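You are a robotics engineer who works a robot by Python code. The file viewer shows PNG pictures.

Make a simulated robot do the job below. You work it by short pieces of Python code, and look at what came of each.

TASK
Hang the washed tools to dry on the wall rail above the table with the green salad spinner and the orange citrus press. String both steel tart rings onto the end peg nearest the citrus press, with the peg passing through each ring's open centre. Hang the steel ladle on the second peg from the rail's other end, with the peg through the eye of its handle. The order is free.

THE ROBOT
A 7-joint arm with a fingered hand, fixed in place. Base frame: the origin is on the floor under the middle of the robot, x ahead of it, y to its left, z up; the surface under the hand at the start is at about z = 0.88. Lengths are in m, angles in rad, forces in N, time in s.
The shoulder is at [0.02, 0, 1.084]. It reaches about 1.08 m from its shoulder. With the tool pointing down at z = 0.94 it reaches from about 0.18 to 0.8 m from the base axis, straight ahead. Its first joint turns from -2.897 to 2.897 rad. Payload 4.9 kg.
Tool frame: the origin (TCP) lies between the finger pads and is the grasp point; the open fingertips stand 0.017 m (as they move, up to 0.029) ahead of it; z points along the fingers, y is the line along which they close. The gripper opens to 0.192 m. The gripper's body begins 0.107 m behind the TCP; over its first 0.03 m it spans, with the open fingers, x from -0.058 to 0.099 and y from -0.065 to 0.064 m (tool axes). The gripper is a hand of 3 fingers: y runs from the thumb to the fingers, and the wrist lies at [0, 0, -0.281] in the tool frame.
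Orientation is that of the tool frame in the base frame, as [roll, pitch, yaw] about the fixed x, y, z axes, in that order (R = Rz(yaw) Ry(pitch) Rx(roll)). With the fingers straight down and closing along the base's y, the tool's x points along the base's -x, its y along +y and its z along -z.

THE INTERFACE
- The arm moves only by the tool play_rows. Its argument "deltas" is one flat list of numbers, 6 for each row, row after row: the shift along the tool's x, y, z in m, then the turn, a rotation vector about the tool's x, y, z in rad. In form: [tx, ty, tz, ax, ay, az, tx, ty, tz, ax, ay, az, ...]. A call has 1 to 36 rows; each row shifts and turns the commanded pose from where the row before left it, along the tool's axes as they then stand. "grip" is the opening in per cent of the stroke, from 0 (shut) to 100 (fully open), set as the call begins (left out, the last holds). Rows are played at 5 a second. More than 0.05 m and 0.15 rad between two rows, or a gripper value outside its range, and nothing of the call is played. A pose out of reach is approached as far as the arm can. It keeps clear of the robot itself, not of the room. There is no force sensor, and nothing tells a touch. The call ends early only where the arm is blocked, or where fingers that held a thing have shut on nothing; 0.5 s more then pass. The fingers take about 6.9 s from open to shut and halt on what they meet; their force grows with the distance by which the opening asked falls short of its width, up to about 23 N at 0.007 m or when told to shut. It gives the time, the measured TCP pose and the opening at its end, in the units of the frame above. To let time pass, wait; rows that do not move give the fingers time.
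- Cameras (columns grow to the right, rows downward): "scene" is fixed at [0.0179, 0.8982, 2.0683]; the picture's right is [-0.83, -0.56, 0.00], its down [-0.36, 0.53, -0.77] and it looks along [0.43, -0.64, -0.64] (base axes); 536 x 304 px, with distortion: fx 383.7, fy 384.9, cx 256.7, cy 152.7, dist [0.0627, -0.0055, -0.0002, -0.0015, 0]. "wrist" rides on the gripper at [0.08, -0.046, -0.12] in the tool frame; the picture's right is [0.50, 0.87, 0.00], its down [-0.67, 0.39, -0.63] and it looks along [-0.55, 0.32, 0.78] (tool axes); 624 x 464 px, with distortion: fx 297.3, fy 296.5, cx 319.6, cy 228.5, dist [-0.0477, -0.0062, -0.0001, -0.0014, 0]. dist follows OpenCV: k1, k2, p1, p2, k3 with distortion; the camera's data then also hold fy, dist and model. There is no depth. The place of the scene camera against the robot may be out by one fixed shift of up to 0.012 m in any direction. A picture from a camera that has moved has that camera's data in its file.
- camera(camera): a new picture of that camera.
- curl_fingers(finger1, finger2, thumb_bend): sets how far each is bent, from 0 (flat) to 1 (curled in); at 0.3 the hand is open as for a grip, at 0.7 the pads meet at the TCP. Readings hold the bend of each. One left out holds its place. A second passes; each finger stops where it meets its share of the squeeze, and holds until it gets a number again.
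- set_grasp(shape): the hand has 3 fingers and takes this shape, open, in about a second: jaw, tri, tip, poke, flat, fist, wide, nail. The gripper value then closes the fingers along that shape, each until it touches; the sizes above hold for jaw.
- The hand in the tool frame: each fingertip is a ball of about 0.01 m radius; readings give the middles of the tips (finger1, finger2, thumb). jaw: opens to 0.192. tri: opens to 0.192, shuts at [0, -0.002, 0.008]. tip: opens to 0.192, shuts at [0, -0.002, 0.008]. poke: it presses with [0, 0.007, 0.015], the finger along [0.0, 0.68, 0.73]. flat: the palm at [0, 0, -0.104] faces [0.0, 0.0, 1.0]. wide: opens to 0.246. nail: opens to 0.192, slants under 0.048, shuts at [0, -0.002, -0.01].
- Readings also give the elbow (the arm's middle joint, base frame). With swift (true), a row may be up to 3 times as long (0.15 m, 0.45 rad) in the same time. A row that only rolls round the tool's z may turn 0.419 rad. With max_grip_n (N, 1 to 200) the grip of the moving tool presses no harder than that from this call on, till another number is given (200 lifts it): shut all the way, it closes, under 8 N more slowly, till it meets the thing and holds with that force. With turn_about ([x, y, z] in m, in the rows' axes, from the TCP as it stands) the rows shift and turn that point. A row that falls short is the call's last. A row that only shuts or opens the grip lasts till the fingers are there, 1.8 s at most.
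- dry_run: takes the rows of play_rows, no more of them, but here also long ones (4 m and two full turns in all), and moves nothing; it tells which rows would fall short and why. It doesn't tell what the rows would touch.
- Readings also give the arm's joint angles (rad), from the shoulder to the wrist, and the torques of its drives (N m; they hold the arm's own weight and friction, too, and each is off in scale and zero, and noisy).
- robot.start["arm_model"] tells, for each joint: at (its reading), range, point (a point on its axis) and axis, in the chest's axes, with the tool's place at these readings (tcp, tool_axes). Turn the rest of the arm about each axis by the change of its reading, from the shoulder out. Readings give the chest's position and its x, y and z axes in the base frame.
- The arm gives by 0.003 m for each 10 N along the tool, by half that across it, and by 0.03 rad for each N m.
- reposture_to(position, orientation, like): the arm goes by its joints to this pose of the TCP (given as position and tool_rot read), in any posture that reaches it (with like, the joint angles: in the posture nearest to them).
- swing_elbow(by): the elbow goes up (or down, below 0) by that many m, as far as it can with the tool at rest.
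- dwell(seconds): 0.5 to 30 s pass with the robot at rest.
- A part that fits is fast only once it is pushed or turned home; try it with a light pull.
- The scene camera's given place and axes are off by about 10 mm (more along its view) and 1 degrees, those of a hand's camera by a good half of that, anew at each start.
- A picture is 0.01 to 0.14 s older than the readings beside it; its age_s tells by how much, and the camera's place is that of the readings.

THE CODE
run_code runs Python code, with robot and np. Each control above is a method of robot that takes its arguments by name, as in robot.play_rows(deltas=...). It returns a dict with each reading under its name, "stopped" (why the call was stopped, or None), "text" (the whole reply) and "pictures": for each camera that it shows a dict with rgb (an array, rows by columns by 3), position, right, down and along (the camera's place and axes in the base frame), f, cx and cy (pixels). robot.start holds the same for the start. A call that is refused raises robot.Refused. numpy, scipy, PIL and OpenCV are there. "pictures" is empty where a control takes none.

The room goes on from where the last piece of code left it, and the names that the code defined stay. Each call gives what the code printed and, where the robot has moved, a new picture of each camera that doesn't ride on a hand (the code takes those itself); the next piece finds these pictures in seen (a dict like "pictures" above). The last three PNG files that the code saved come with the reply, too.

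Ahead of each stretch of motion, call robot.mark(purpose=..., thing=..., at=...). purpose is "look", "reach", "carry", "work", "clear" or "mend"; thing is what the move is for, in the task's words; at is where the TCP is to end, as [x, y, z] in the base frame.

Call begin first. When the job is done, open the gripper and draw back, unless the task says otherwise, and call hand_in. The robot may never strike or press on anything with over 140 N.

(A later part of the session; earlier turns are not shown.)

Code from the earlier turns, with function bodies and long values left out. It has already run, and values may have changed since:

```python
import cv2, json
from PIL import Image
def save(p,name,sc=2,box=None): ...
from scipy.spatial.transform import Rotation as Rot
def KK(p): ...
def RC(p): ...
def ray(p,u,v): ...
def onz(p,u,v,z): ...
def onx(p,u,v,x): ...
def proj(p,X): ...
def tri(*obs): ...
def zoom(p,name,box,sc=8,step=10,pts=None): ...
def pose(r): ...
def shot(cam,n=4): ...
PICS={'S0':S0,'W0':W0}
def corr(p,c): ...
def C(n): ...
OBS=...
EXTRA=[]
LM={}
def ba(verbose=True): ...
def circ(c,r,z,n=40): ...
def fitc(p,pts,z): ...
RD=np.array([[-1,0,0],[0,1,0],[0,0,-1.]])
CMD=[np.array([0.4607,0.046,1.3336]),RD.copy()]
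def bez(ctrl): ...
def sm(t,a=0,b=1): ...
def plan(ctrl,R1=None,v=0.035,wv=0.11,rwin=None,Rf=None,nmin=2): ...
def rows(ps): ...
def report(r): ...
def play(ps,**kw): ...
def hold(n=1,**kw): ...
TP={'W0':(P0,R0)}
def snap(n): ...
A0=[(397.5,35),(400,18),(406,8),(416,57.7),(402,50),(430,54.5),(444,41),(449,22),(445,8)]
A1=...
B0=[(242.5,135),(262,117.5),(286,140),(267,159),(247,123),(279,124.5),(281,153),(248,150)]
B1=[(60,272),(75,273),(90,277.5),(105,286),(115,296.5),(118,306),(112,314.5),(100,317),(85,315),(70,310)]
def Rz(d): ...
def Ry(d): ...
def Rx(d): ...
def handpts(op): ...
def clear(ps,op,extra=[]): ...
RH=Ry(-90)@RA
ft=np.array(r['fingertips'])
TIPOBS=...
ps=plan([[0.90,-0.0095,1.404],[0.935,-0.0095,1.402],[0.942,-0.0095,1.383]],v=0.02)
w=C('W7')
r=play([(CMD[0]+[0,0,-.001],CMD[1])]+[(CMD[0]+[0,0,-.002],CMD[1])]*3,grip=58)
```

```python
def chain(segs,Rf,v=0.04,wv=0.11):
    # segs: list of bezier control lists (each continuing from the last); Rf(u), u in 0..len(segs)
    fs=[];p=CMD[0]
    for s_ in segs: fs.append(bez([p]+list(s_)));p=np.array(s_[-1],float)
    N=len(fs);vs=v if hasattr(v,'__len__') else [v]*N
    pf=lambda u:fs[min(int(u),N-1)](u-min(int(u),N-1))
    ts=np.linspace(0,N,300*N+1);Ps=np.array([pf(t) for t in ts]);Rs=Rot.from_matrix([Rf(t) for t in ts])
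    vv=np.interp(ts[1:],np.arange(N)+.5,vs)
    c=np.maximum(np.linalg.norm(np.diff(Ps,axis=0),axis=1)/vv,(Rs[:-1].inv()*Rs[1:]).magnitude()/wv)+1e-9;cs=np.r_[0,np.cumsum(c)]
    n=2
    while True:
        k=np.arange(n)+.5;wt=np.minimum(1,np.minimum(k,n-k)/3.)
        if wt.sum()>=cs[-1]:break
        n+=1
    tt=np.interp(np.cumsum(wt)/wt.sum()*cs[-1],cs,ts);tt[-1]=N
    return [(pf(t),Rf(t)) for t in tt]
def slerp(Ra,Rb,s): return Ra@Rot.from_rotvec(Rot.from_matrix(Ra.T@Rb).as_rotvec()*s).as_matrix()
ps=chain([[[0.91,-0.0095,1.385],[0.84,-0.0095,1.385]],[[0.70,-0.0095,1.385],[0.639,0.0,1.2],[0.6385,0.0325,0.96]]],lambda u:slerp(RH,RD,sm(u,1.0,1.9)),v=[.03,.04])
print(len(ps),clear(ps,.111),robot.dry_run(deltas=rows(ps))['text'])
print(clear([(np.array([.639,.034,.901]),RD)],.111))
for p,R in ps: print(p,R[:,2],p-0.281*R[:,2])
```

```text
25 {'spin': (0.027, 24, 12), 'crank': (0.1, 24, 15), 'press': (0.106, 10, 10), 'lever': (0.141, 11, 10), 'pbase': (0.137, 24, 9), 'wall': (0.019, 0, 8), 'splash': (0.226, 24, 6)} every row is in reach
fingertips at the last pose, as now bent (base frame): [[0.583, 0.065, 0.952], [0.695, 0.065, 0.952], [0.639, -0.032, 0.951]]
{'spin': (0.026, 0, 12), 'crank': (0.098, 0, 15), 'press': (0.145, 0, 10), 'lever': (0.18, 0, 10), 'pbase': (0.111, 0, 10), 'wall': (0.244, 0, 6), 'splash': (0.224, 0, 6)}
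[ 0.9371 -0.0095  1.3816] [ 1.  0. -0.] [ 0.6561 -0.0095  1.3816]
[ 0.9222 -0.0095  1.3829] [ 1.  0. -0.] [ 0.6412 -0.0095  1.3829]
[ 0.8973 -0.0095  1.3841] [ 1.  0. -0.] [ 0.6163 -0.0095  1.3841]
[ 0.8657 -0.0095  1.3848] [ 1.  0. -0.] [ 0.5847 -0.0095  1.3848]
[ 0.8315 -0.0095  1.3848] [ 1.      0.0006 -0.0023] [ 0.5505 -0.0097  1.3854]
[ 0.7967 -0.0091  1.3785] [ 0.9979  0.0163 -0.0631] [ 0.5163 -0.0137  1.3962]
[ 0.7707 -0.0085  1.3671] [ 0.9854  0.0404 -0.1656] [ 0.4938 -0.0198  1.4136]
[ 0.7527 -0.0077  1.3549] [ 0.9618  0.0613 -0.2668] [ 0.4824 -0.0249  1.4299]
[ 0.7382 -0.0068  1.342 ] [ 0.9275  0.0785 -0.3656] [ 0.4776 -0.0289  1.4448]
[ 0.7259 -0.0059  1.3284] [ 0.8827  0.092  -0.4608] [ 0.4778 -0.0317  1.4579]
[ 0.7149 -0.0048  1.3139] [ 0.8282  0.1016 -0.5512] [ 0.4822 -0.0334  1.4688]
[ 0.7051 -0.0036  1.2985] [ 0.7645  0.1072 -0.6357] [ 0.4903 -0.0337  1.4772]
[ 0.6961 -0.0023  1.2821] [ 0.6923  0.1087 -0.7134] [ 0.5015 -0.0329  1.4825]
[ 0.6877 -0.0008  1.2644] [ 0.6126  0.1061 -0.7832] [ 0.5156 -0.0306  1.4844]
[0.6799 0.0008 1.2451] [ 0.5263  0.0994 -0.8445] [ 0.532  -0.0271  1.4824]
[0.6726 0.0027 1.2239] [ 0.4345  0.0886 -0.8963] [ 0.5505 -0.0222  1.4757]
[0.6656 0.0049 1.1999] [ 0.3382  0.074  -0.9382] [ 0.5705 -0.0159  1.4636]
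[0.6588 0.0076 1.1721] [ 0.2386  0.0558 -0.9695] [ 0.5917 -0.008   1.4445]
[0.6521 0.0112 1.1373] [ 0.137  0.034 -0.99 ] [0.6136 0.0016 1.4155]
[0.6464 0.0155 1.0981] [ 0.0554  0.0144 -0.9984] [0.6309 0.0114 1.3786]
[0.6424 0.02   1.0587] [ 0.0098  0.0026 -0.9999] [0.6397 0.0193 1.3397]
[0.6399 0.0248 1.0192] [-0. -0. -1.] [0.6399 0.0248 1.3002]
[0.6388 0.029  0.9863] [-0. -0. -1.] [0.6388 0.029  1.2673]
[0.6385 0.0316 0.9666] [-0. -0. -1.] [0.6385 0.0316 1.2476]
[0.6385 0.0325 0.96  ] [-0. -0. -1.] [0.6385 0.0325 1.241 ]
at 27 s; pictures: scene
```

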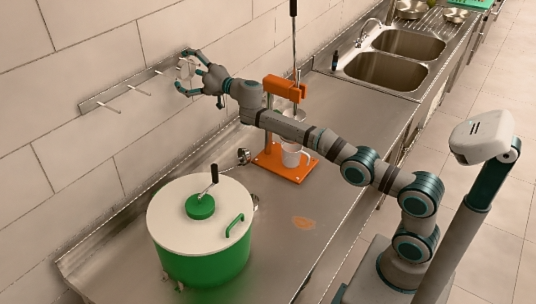

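```python
robot.mark(purpose='reach',thing='second steel tart ring',at=[0.639,0.034,0.901])
r=play(ps)
snap('W9');snap('S9');w=C('W9')
zoom(PICS['W9'],'a.png',(0,0,624,464),2,step=50,pts=proj(w,np.vstack([circ([.639,.0337],.041,.901),circ([.639,.0337],.041,.881)])))
```

```text
t 34.2 stopped None pos [0.6381 0.0339 0.9586] err [-0.0004  0.0014 -0.0014] rerr [-0.0016 -0.003   0.0006] open 0.1108 
 tips [[0.0561, 0.0319, 0.0068], [-0.0566, 0.0322, 0.008], [0.0003, -0.0661, 0.0087]] bend [0.47, 0.47, 0.47] 
 q [-0.164, 0.117, 0.953, 0.775, 0.0, 1.293, -1.407] tau [-0.75, -18.91, -24.28, -15.56, -1.17, -0.05, 0.15]
at 34 s; pictures: scene, a.png
```

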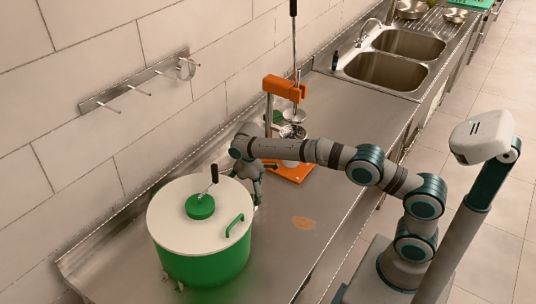

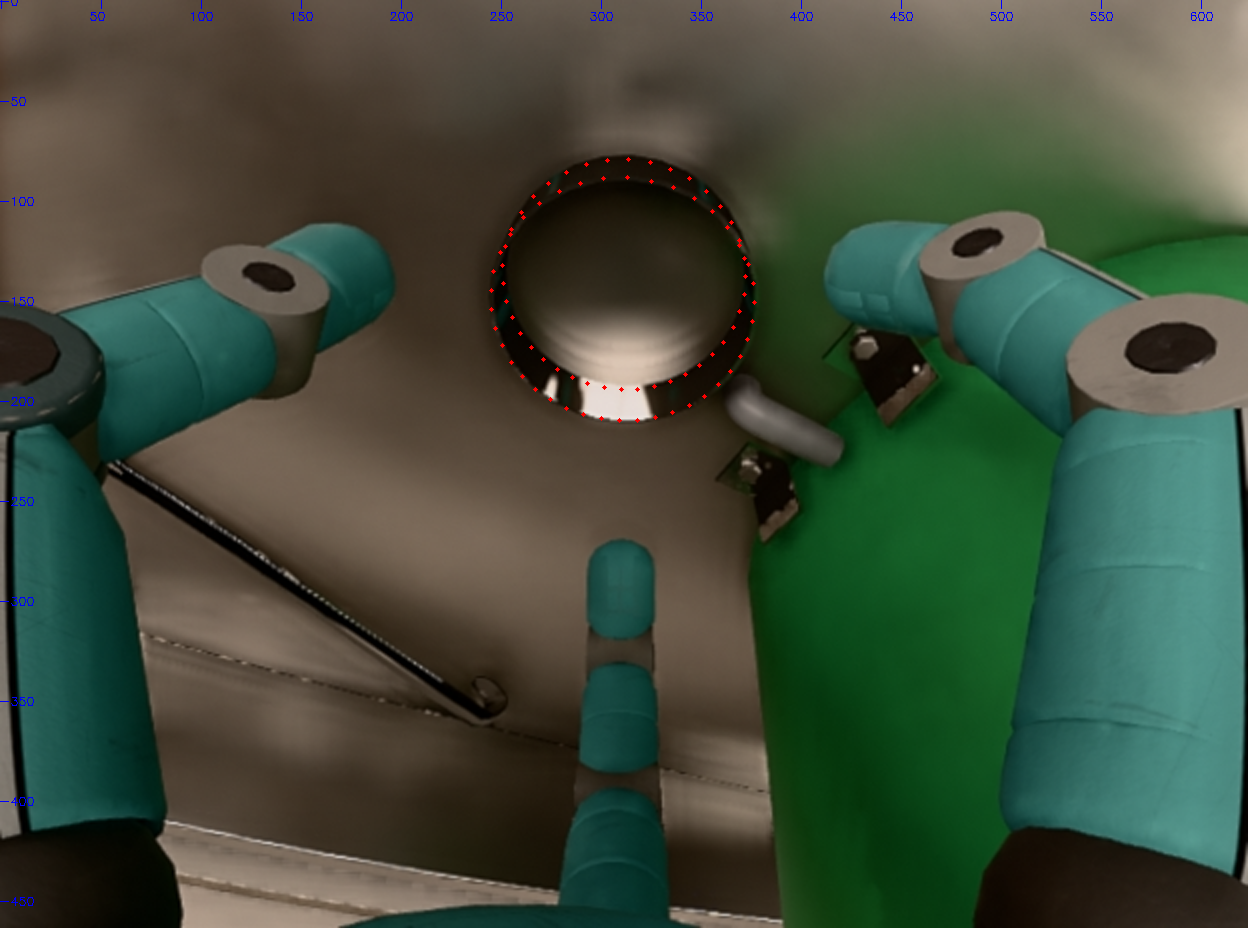

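```python
play(plan([[0.6392,0.0332,0.902]],v=0.025))
r=hold(1,grip=41.5)
snap('W10');save(PICS['W10'],'a.png',2)
def gam(p,g=0.6):
    q=dict(p);q['rgb']=(255*(np.asarray(p['rgb'])/255.)**g).astype(np.uint8);return q
zoom(gam(PICS['W9']),'b.png',(205,320,270,375),16,step=5)
```

```text
t 35.8 stopped None pos [0.6383 0.0338 0.9024] err [-0.0009  0.0006  0.0004] rerr [-0.0016 -0.001   0.0006] open 0.1108 
 tips [[0.0561, 0.0319, 0.0068], [-0.0566, 0.0322, 0.008], [0.0003, -0.0661, 0.0087]] bend [0.47, 0.47, 0.47] 
 q [-0.166, 0.143, 1.03, 0.761, 0.0, 1.204, -1.407] tau [-0.13, -19.5, -24.42, -15.37, -1.21, -0.05, 0.06]
t 36.8 stopped None pos [0.6384 0.0338 0.9024] err [-0.0008  0.0006  0.0004] rerr [-0.0016 -0.003   0.0006] open 0.0822 
 tips [[0.0434, 0.0236, 0.0071], [-0.0431, 0.0241, 0.0071], [0.0001, -0.0495, 0.0071]] bend [0.54, 0.54, 0.53] 
 q [-0.166, 0.143, 1.03, 0.761, 0.0, 1.204, -1.407] tau [-0.35, -19.36, -24.96, -16.11, -1.16, 0.01, 0.09]
at 37 s; pictures: scene, a.png, b.png
```

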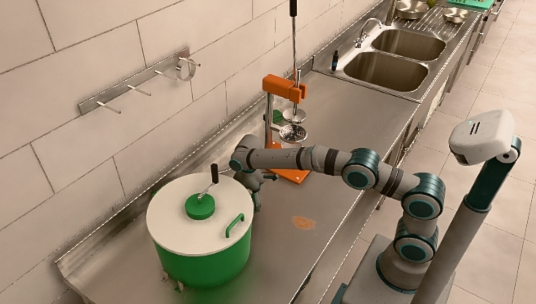

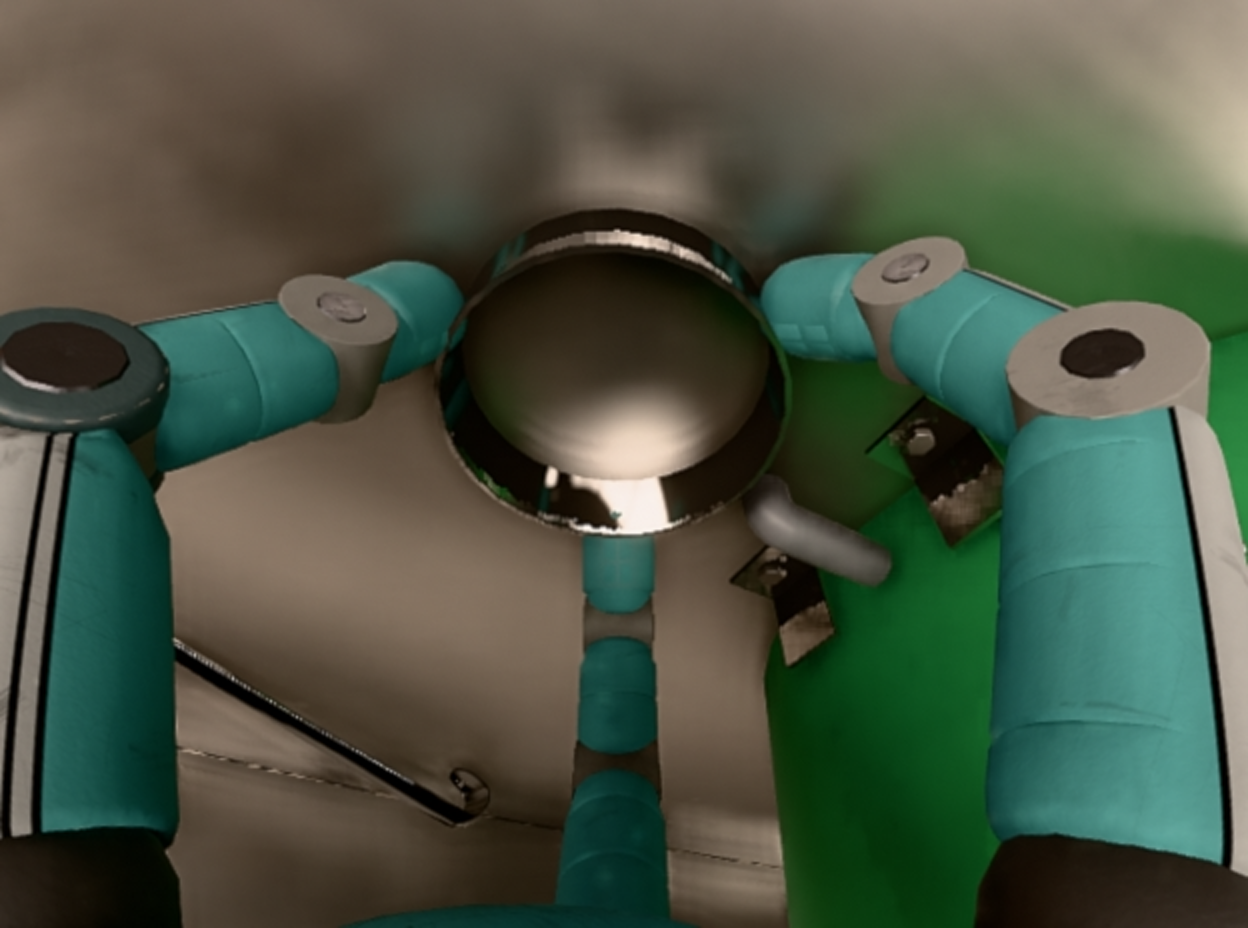

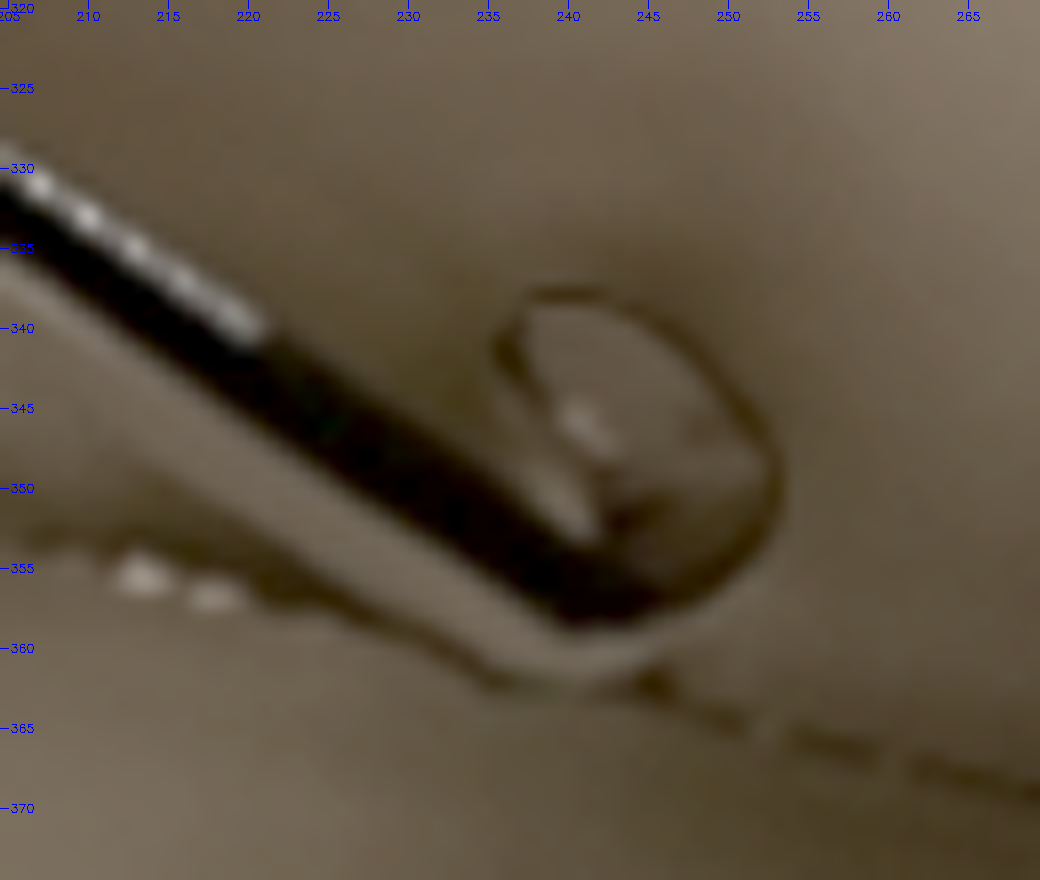

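```python
ps=plan([[0.635,0.0,1.18],[0.66,-0.009,1.405],[0.83,-0.009,1.405]],RH,v=0.04,rwin=(.1,.95));d=robot.dry_run(deltas=rows(ps));print(len(ps),clear(ps,.083),d['text'])
assert 'every row' in d['text']
robot.mark(purpose='carry',thing='second steel tart ring',at=[0.91,-0.009,1.381])
r=play(ps)
snap('W11');snap('S11');w=C('W11')
zoom(PICS['W11'],'a.png',(0,0,624,464),2,step=50,pts=proj(w,LM['p4t']))
```

```text
23 {'spin': (0.027, 0, 12), 'crank': (0.1, 0, 15), 'press': (0.115, 13, 10), 'lever': (0.151, 14, 10), 'pbase': (0.12, 0, 10), 'wall': (0.126, 22, 0), 'splash': (0.231, 1, 6)} every row is in reach
fingertips at the last pose, as now bent (base frame): [[0.837, 0.033, 1.379], [0.837, -0.01, 1.453], [0.837, -0.051, 1.38]]
t 42.1 stopped None pos [ 0.8328 -0.0088  1.4047] err [ 0.0028  0.0002 -0.0003] rerr [-0.0018  0.0006 -0.0028] open 0.0821 
 tips [[0.0437, 0.0245, 0.0072], [-0.0434, 0.0248, 0.0063], [0.0001, -0.0495, 0.0071]] bend [0.53, 0.54, 0.53] 
 q [-0.059, -0.38, 1.506, 0.401, -0.922, 0.072, -0.129] tau [-0.26, -15.86, -27.2, -18.36, -1.04, -1.26, 0.11]
at 42 s; pictures: scene, a.png
```

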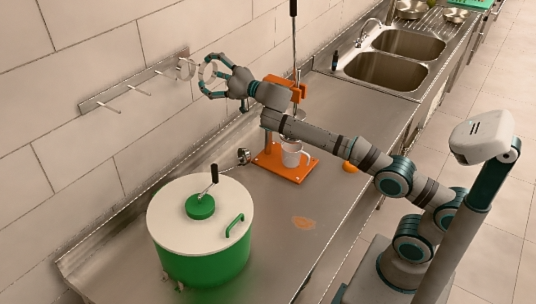

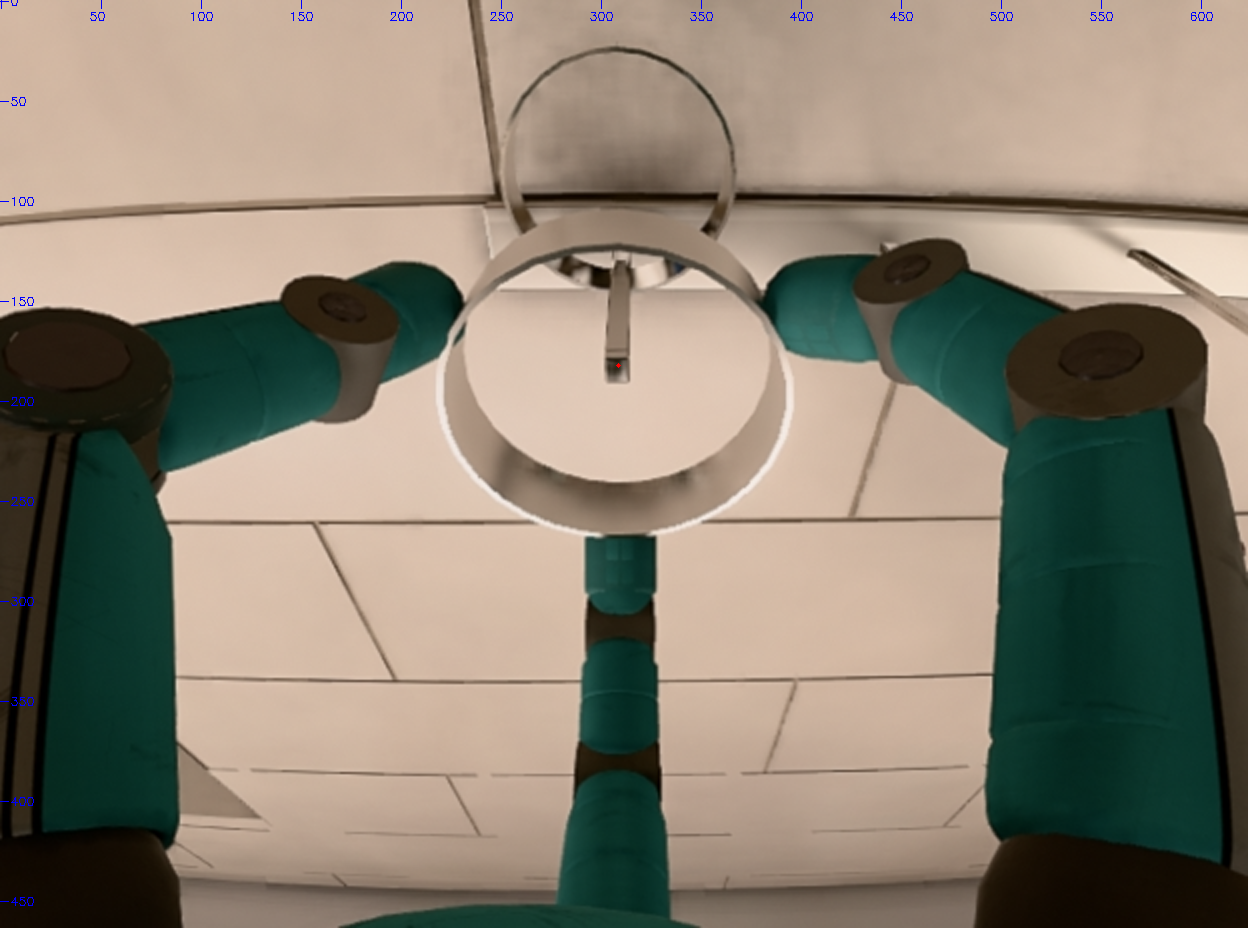

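```python
ps=plan([[0.89,-0.0095,1.406],[0.912,-0.0095,1.405],[0.912,-0.0095,1.3825]],v=0.018)
r=play(ps)
snap('W12')
assert r['stopped'] is None
robot.mark(purpose='clear',thing='second steel tart ring',at=[0.84,-0.0095,1.385])
r=play([(CMD[0]+[0,0,-.001],CMD[1])]+[(CMD[0]+[0,0,-.0015],CMD[1])]*3,grip=58)
snap('W13');save(PICS['W13'],'a.png',2)
zoom(gam(PICS['W10']),'b.png',(195,365,260,425),16,step=5)
zoom(gam(PICS['W3']),'c.png',(80,365,300,460),6,step=10)
```

```text
t 44.1 stopped None pos [ 0.9124 -0.0099  1.3813] err [ 0.0004 -0.0004 -0.0012] rerr [-0.0058  0.0006 -0.0018] open 0.0821 
 tips [[0.0437, 0.0245, 0.0072], [-0.0434, 0.0248, 0.0063], [0.0001, -0.0495, 0.0071]] bend [0.54, 0.54, 0.53] 
 q [-0.051, 0.04, 1.279, 0.215, -0.934, 0.059, -0.115] tau [-1.41, -19.62, -26.82, -17.49, -0.92, -1.08, 0.12]
t 45.4 stopped None pos [ 0.9129 -0.0095  1.3793] err [ 0.0009  0.     -0.0017] rerr [-0.0037  0.0011 -0.0028] open 0.1114 
 tips [[0.0574, 0.0331, 0.0085], [-0.0584, 0.0315, 0.0072], [-0.0001, -0.066, 0.0084]] bend [0.47, 0.47, 0.47] 
 q [-0.051, 0.045, 1.285, 0.204, -0.935, 0.061, -0.113] tau [-0.36, -20.03, -27.05, -18.45, -0.83, -1.31, 0.06]
at 46 s; pictures: scene, a.png, b.png, c.png
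```

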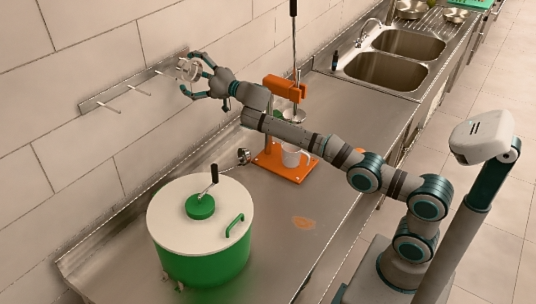

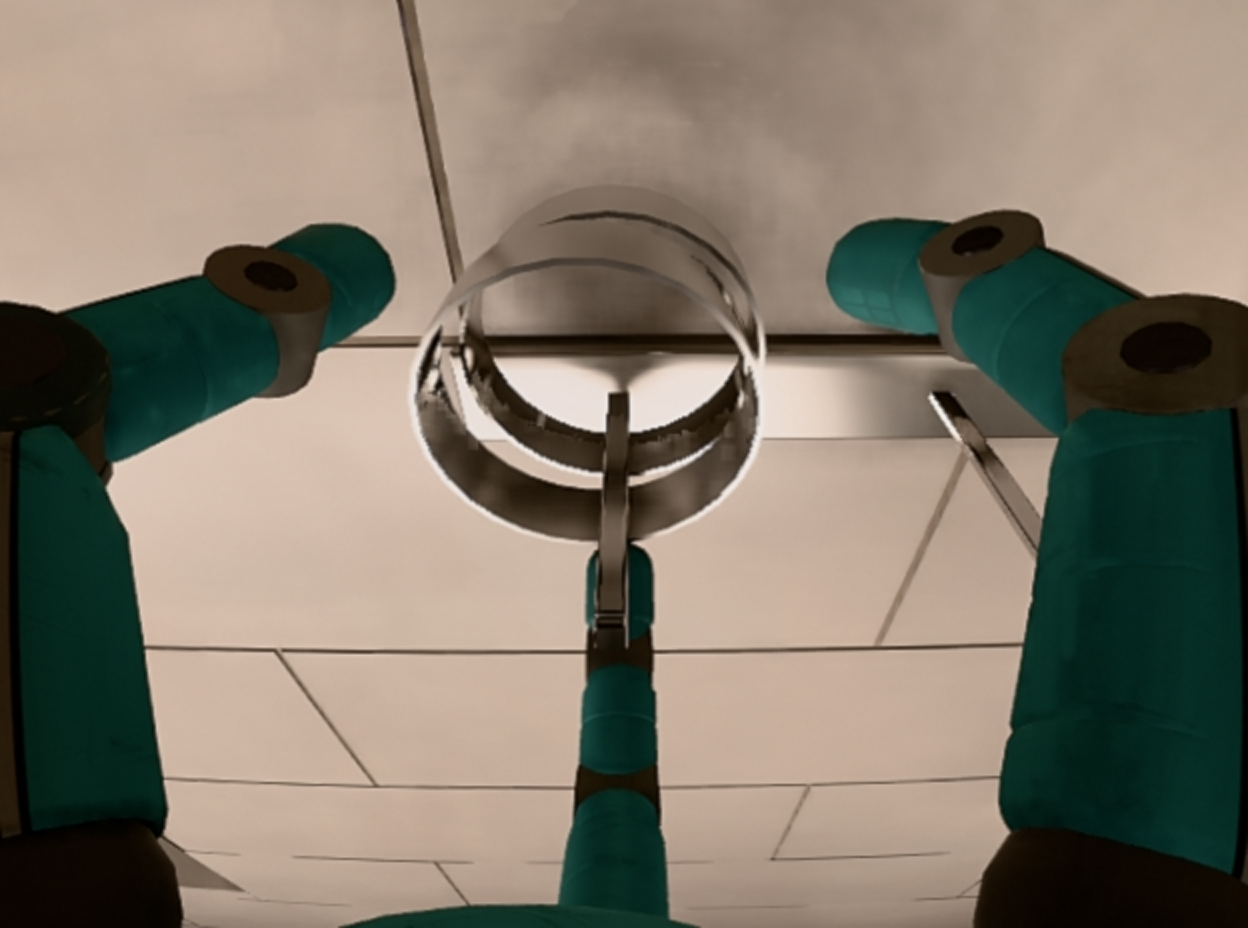

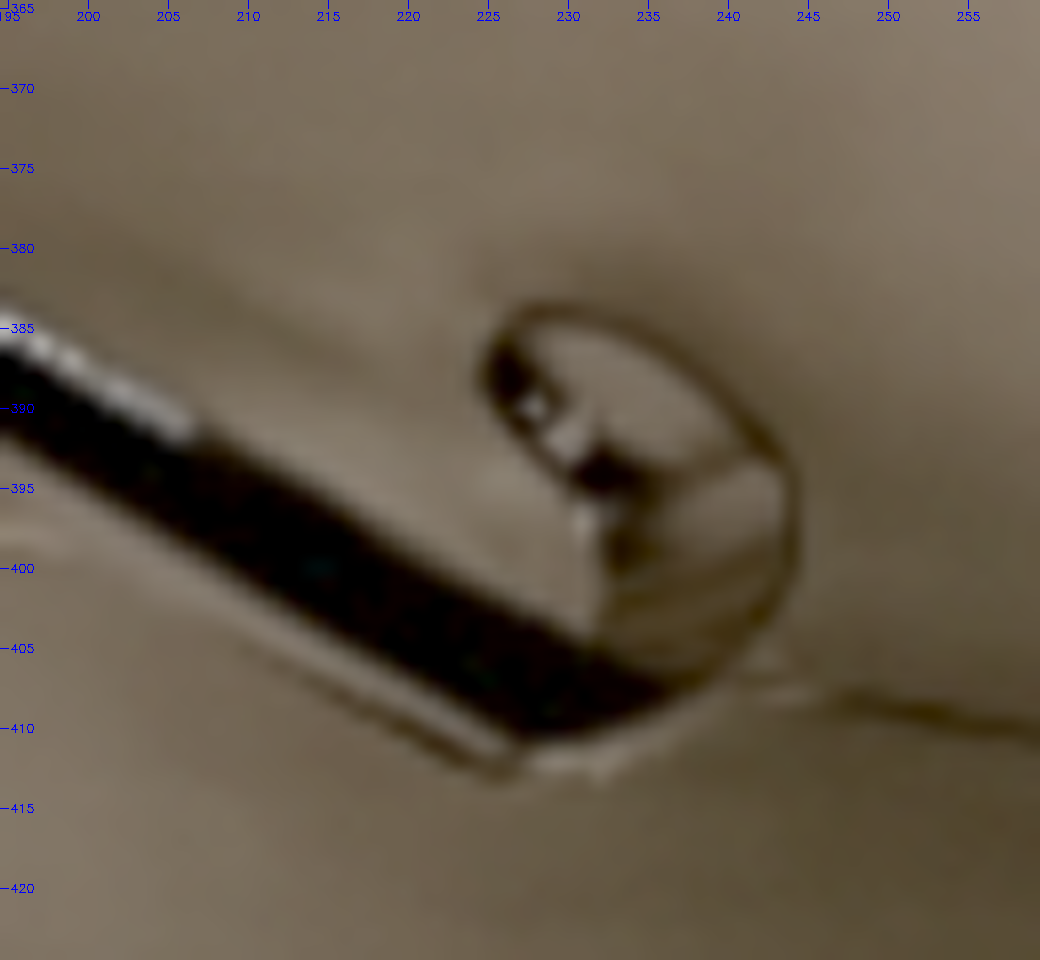

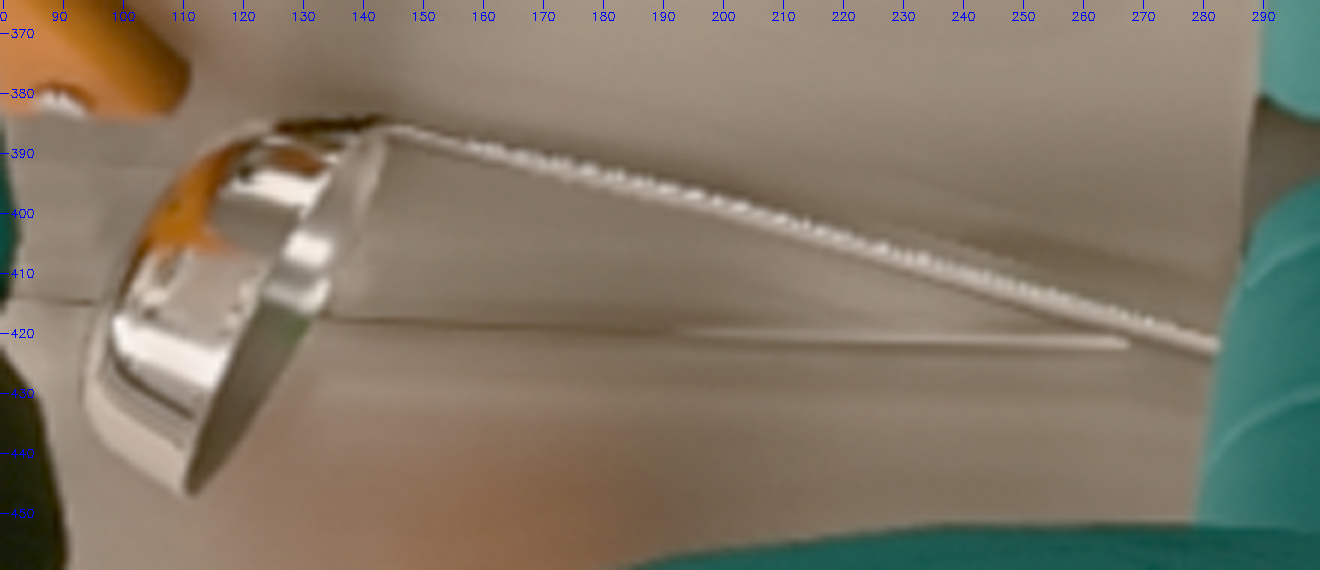

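```python
print('far corner',tri((C('W10'),228,411),(C('W9'),239.7,359),(C('W1'),109,391.5),(C('W0'),239.3,242.5)))
print('tip',tri((C('W10'),225.5,385.5),(C('W9'),236.5,339),(C('W1'),110.5,374.5)))
print('near apex',tri((C('W10'),244.3,397),(C('W9'),253.3,349.5),(C('W1'),121,381),(C('W0'),246.5,237.3)))
print('attach',tri((C('W3'),143.5,386),(C('W0'),156,164),(C('S0'),240,164)))
def rect(p,X,half=.04,n=600,up=(0,0,1)):
    o=np.array(p['position']);d=np.array(X)-o;d/=np.linalg.norm(d);rt=np.cross(d,up);rt/=np.linalg.norm(rt);u=np.cross(rt,d)
    g=np.linspace(-half,half,n);A,B=np.meshgrid(g,-g);Q=np.array(X)+A[...,None]*rt+B[...,None]*u
    m=proj(p,Q.reshape(-1,3)).reshape(n,n,2).astype(np.float32)
    return cv2.remap(np.asarray(gam(p,.7)['rgb']),m[...,0],m[...,1],cv2.INTER_CUBIC)
X=[.905,.085,.897]
Image.fromarray(np.vstack([np.hstack([rect(C(n),X) for n in row]) for row in (('W0','W1'),('W9','W10'))])).save('a.png')
X=[.805,-.16,.915]
Image.fromarray(np.vstack([np.hstack([rect(C(n),X,.07) for n in row]) for row in (('W0','W3'),('W5','S0'))])).save('b.png')
```

```text
far corner (array([0.9144, 0.0855, 0.9051]), [0.0008, 0.0031, 0.0015, 0.0017])
tip (array([0.9053, 0.0753, 0.8829]), [0.0011, 0.0002, 0.001])
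near apex (array([0.9035, 0.0972, 0.891 ]), [0.0015, 0.0006, 0.0025, 0.0008])
attach (array([ 0.8129, -0.1454,  0.8806]), [0.0016, 0.0002, 0.0018])
at 46 s; pictures: a.png, b.png
```

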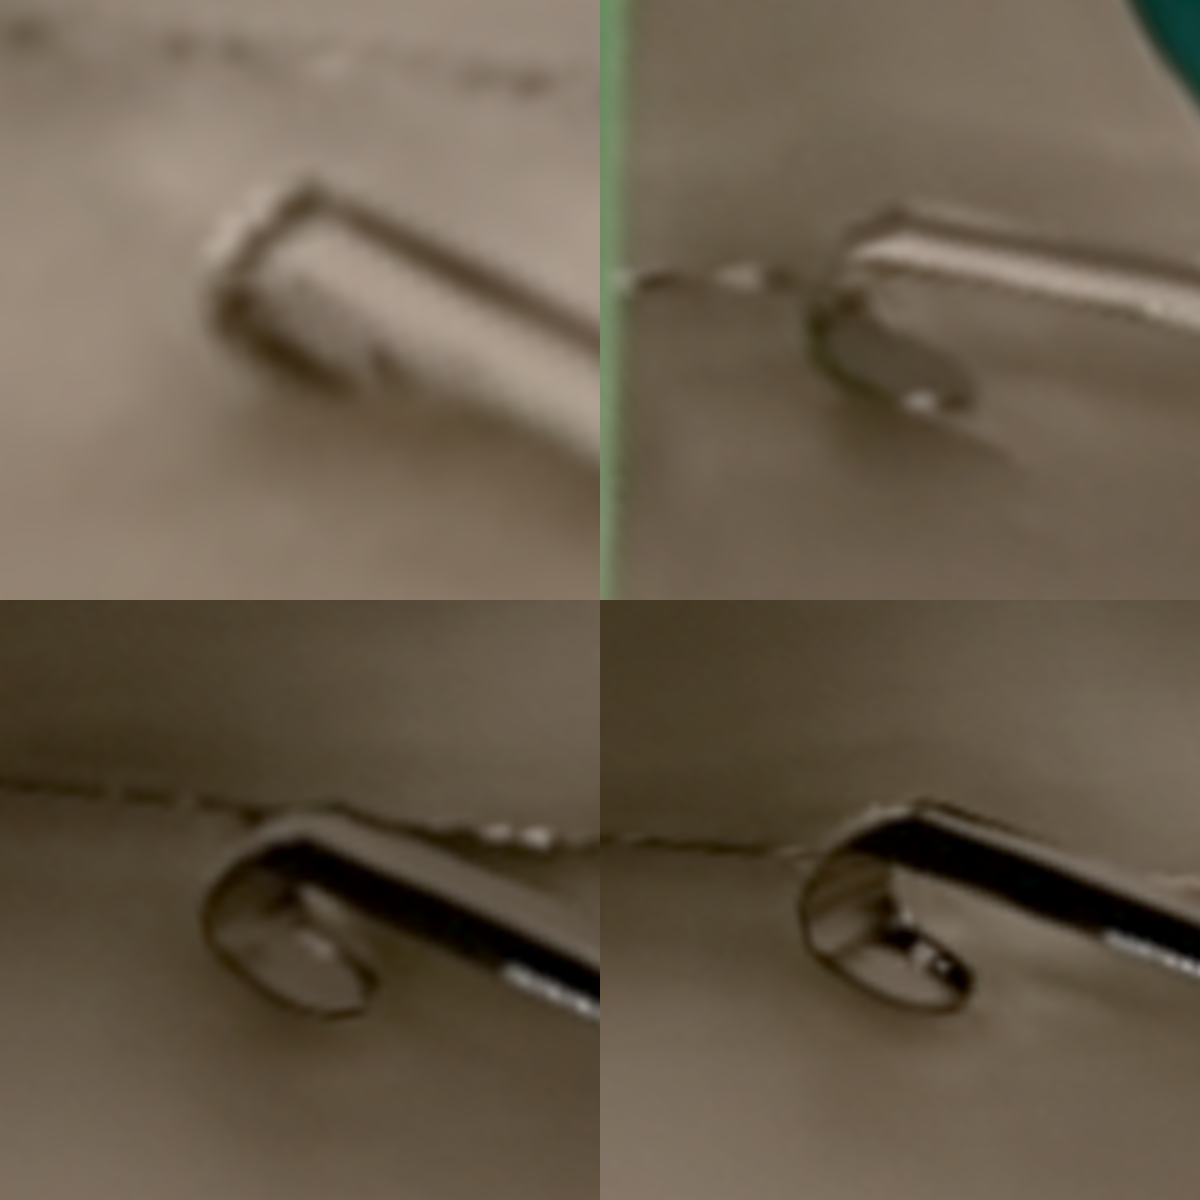

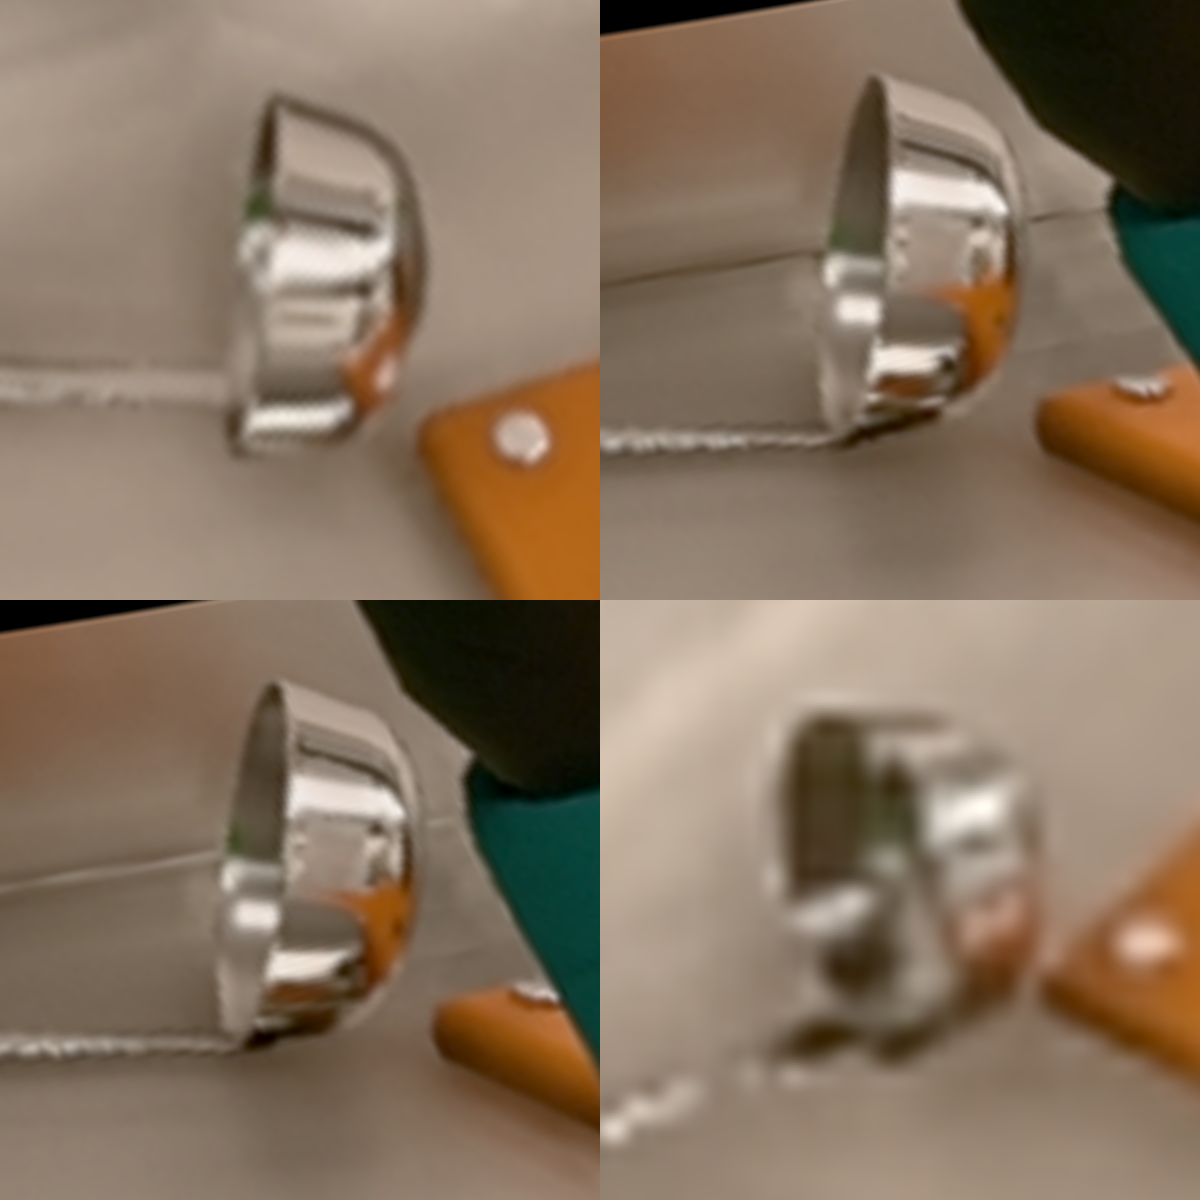

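```python
def intool(n,u,v,nrm,d):
    P,R=TP[n];o,dd=ray(C(n),u,v);o=R.T@(o-P);dd=R.T@dd;nrm=np.array(nrm,float);return o+dd*(d-o@nrm)/(dd@nrm)
for off in (.0105,.012,.0135):
    print(off,'closed thumb',intool('W2',271.5,193,[1,0,0],off),intool('W2',180,214,[1,0,0],off+.002),'ring',intool('W4',169,152,[1,0,0],off),intool('W4',32,177.5,[1,0,0],off+.002),'open',intool('W0',41,97,[1,0,0],off))
n1=np.array([.5,-.866,0]);u1=np.array([.866,.5,0])
for off in (.0105,.012):
    for n,uv in (('W2',(360,174)),('W2',(434,208)),('W4',(449,136)),('W4',(545,178)),('W0',(558,94))):
        X=intool(n,*uv,n1,off);print(off,n,round(X@u1,4),round(X[2],4))
am=robot.start['arm_model'];CH=np.array([0.0,0.0,1.084])
def fk(q):
    T=np.eye(4);pts=[];axs=[]
    for i in range(7):
        p=np.array(am['point'][i]);a=np.array(am['axis'][i]);pts.append(T[:3,:3]@p+T[:3,3]+CH);axs.append(T[:3,:3]@a)
        M=np.eye(4);M[:3,:3]=Rot.from_rotvec(a*(q[i]-am['at'][i])).as_matrix();M[:3,3]=p-M[:3,:3]@p;T=T@M
    return T[:3,:3]@am['tcp']+T[:3,3]+CH,T[:3,:3]@np.array(am['tool_axes']).T,np.array(pts),np.array(axs)
def c3(c,a,r,n=24):
    u=np.cross(a,[.3,.5,.8]);u/=np.linalg.norm(u);v=np.cross(a,u);t=np.linspace(0,2*np.pi,n,endpoint=False);return c+r*(np.cos(t)[:,None]*u+np.sin(t)[:,None]*v)
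for nm,q,box,f in (('S0',robot.start['joint angles'],(255,20,375,130),'a.png'),('S7',[-0.005,0.188,1.073,0.311,-1.375,0.007,0.328],(195,50,315,150),'b.png'),('S9',[-0.164,0.117,0.953,0.775,0.0,1.293,-1.407],(205,105,325,215),'c.png')):
    P,R,pts,axs=fk(q);print(P)
    Q=np.vstack([c3(pts[5]+axs[5]*.06,axs[5],.04),c3(pts[5]-axs[5]*.06,axs[5],.04),c3(pts[5]-axs[4]*.12,axs[4],.04),pts[5:6]])
    zoom(PICS[nm],f,box,8,pts=proj(C(nm),Q))
```

```text
0.0105 closed thumb [ 0.0105 -0.0207 -0.0145] [ 0.0125 -0.0455 -0.0469] ring [ 0.0105 -0.059  -0.02  ] [ 0.0125 -0.0784 -0.0562] open [ 0.0105 -0.101  -0.0205]
0.012 closed thumb [ 0.012  -0.021  -0.0168] [ 0.014  -0.0453 -0.0485] ring [ 0.012  -0.0585 -0.0222] [ 0.014  -0.0774 -0.0576] open [ 0.012  -0.0995 -0.0227]
0.0135 closed thumb [ 0.0135 -0.0214 -0.0191] [ 0.0155 -0.0451 -0.0501] ring [ 0.0135 -0.058  -0.0244] [ 0.0155 -0.0764 -0.059 ] open [ 0.0135 -0.098  -0.0249]
0.0105 W2 0.0319 -0.0097
0.0105 W2 0.0509 -0.0459
0.0105 W4 0.0658 -0.0151
0.0105 W4 0.0768 -0.0534
0.0105 W0 0.0997 -0.019
0.012 W2 0.0323 -0.0124
0.012 W2 0.0508 -0.0477
0.012 W4 0.0653 -0.0177
0.012 W4 0.076 -0.0549
0.012 W0 0.0983 -0.0214
[0.4608 0.0457 1.3339]
[ 0.9408 -0.0106  1.3846]
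[0.6389 0.0332 0.9588]
at 46 s; pictures: a.png, b.png, c.png
```

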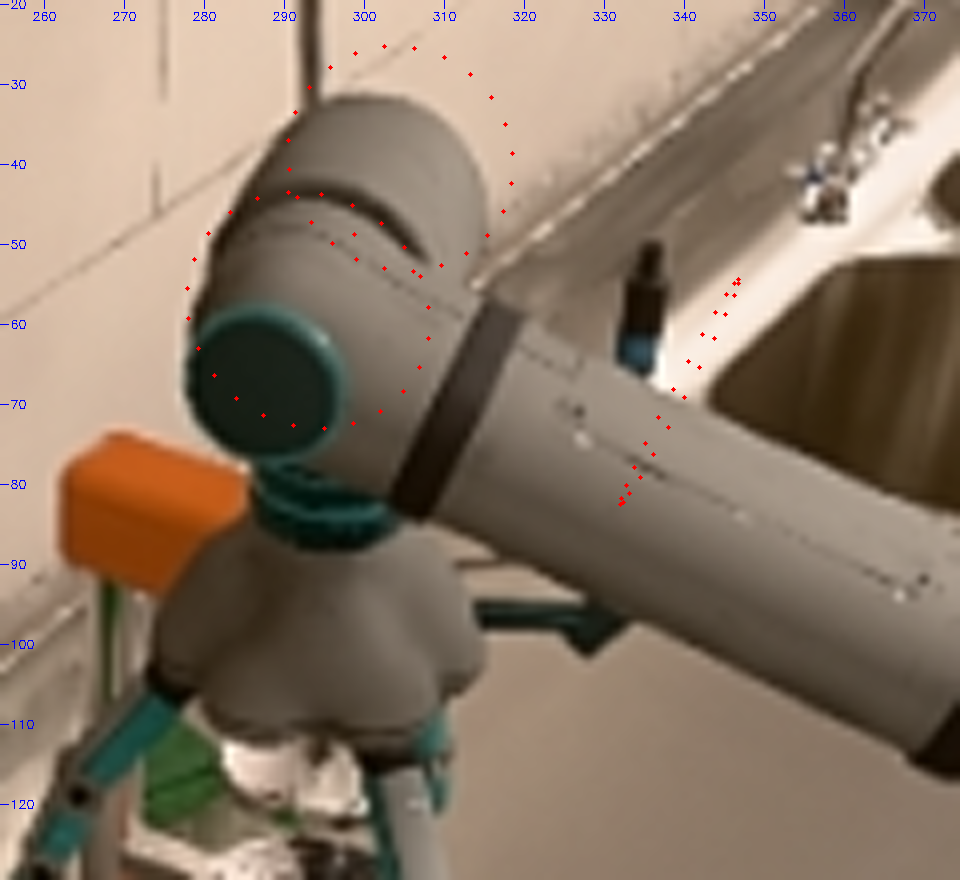

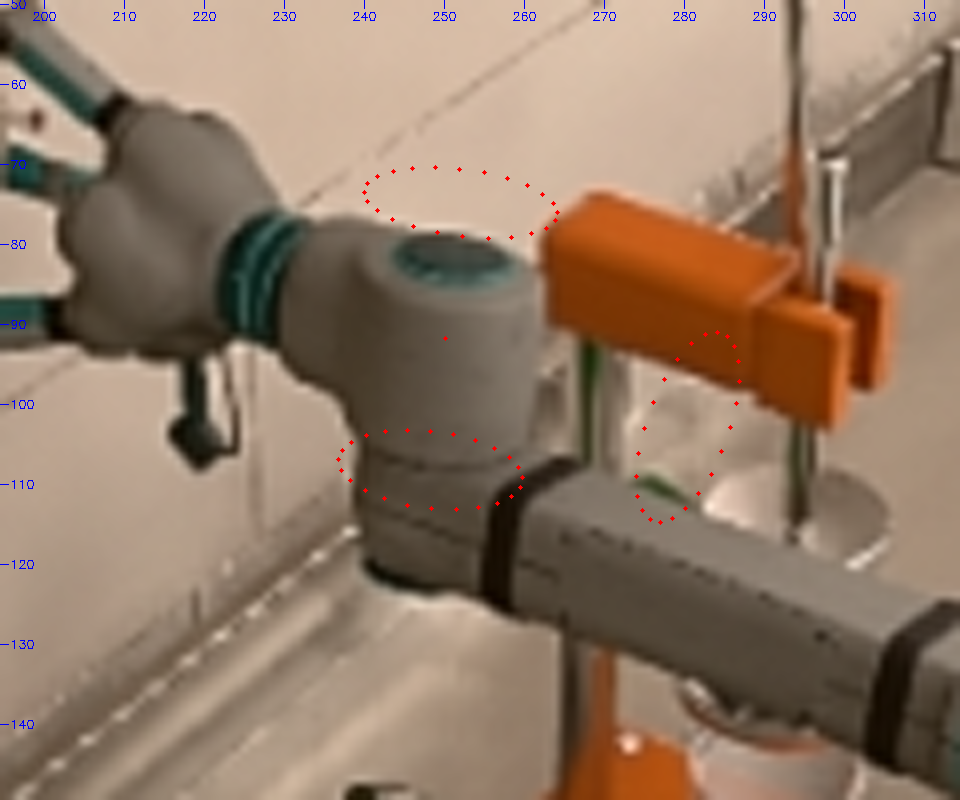

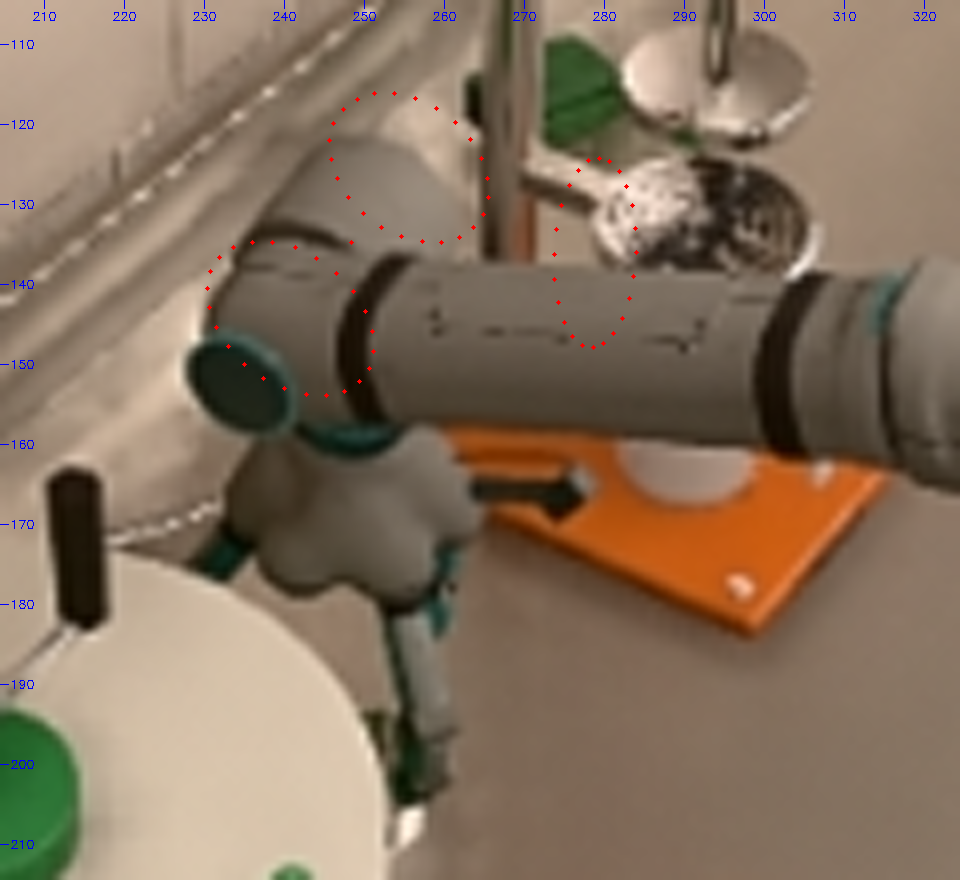

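```python
LA=np.array([0.8115,-0.1445,0.8835]);LB=np.array([0.9075,0.088,0.9035])
def lframe():
    h=(LB-LA)/np.linalg.norm(LB-LA);w=np.cross(h,[0,0,1]);w/=np.linalg.norm(w);return w,h,np.cross(w,h)
def strip(nm,s0=-.01,s1=.28,half=.02,ks=4500,ko=6000,g=.7):
    p=C(nm);w_,h,n=lframe();d=LA-np.array(p['position']);d-=h*(d@h);d/=np.linalg.norm(d);e=np.cross(d,h)
    S,O=np.meshgrid(np.arange(s0,s1,1/ks),np.arange(half,-half,-1/ko));Q=LA+S[...,None]*h+O[...,None]*e
    m=proj(p,Q.reshape(-1,3)).reshape(*S.shape,2).astype(np.float32);im=cv2.remap(np.asarray(gam(p,g)['rgb']),m[...,0],m[...,1],cv2.INTER_CUBIC)
    for s_ in np.arange(0,s1,.05):
        x=int((s_-s0)*ks)
        for o in np.arange(-.015,.016,.005): y=int(round((half-o)*ko));cv2.line(im,(x-(8 if abs(o)<1e-6 else 3),y),(x+(8 if abs(o)<1e-6 else 3),y),(255,0,0),1)
    cv2.putText(im,'%s e=(w %.2f,n %.2f)'%(nm,e@w_,e@n),(5,15),0,.5,(0,0,255),1);return im
Image.fromarray(np.vstack([strip(n) for n in ('W0','W9','W10','W3','W4')])).save('a.png')
print(lframe(),np.linalg.norm(LB-LA))
```

```text
(array([ 0.9243, -0.3816,  0.    ]), array([0.3804, 0.9214, 0.0793]), array([-0.0302, -0.0733,  0.9969])) 0.2523336085423422
at 46 s; pictures: a.png
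```

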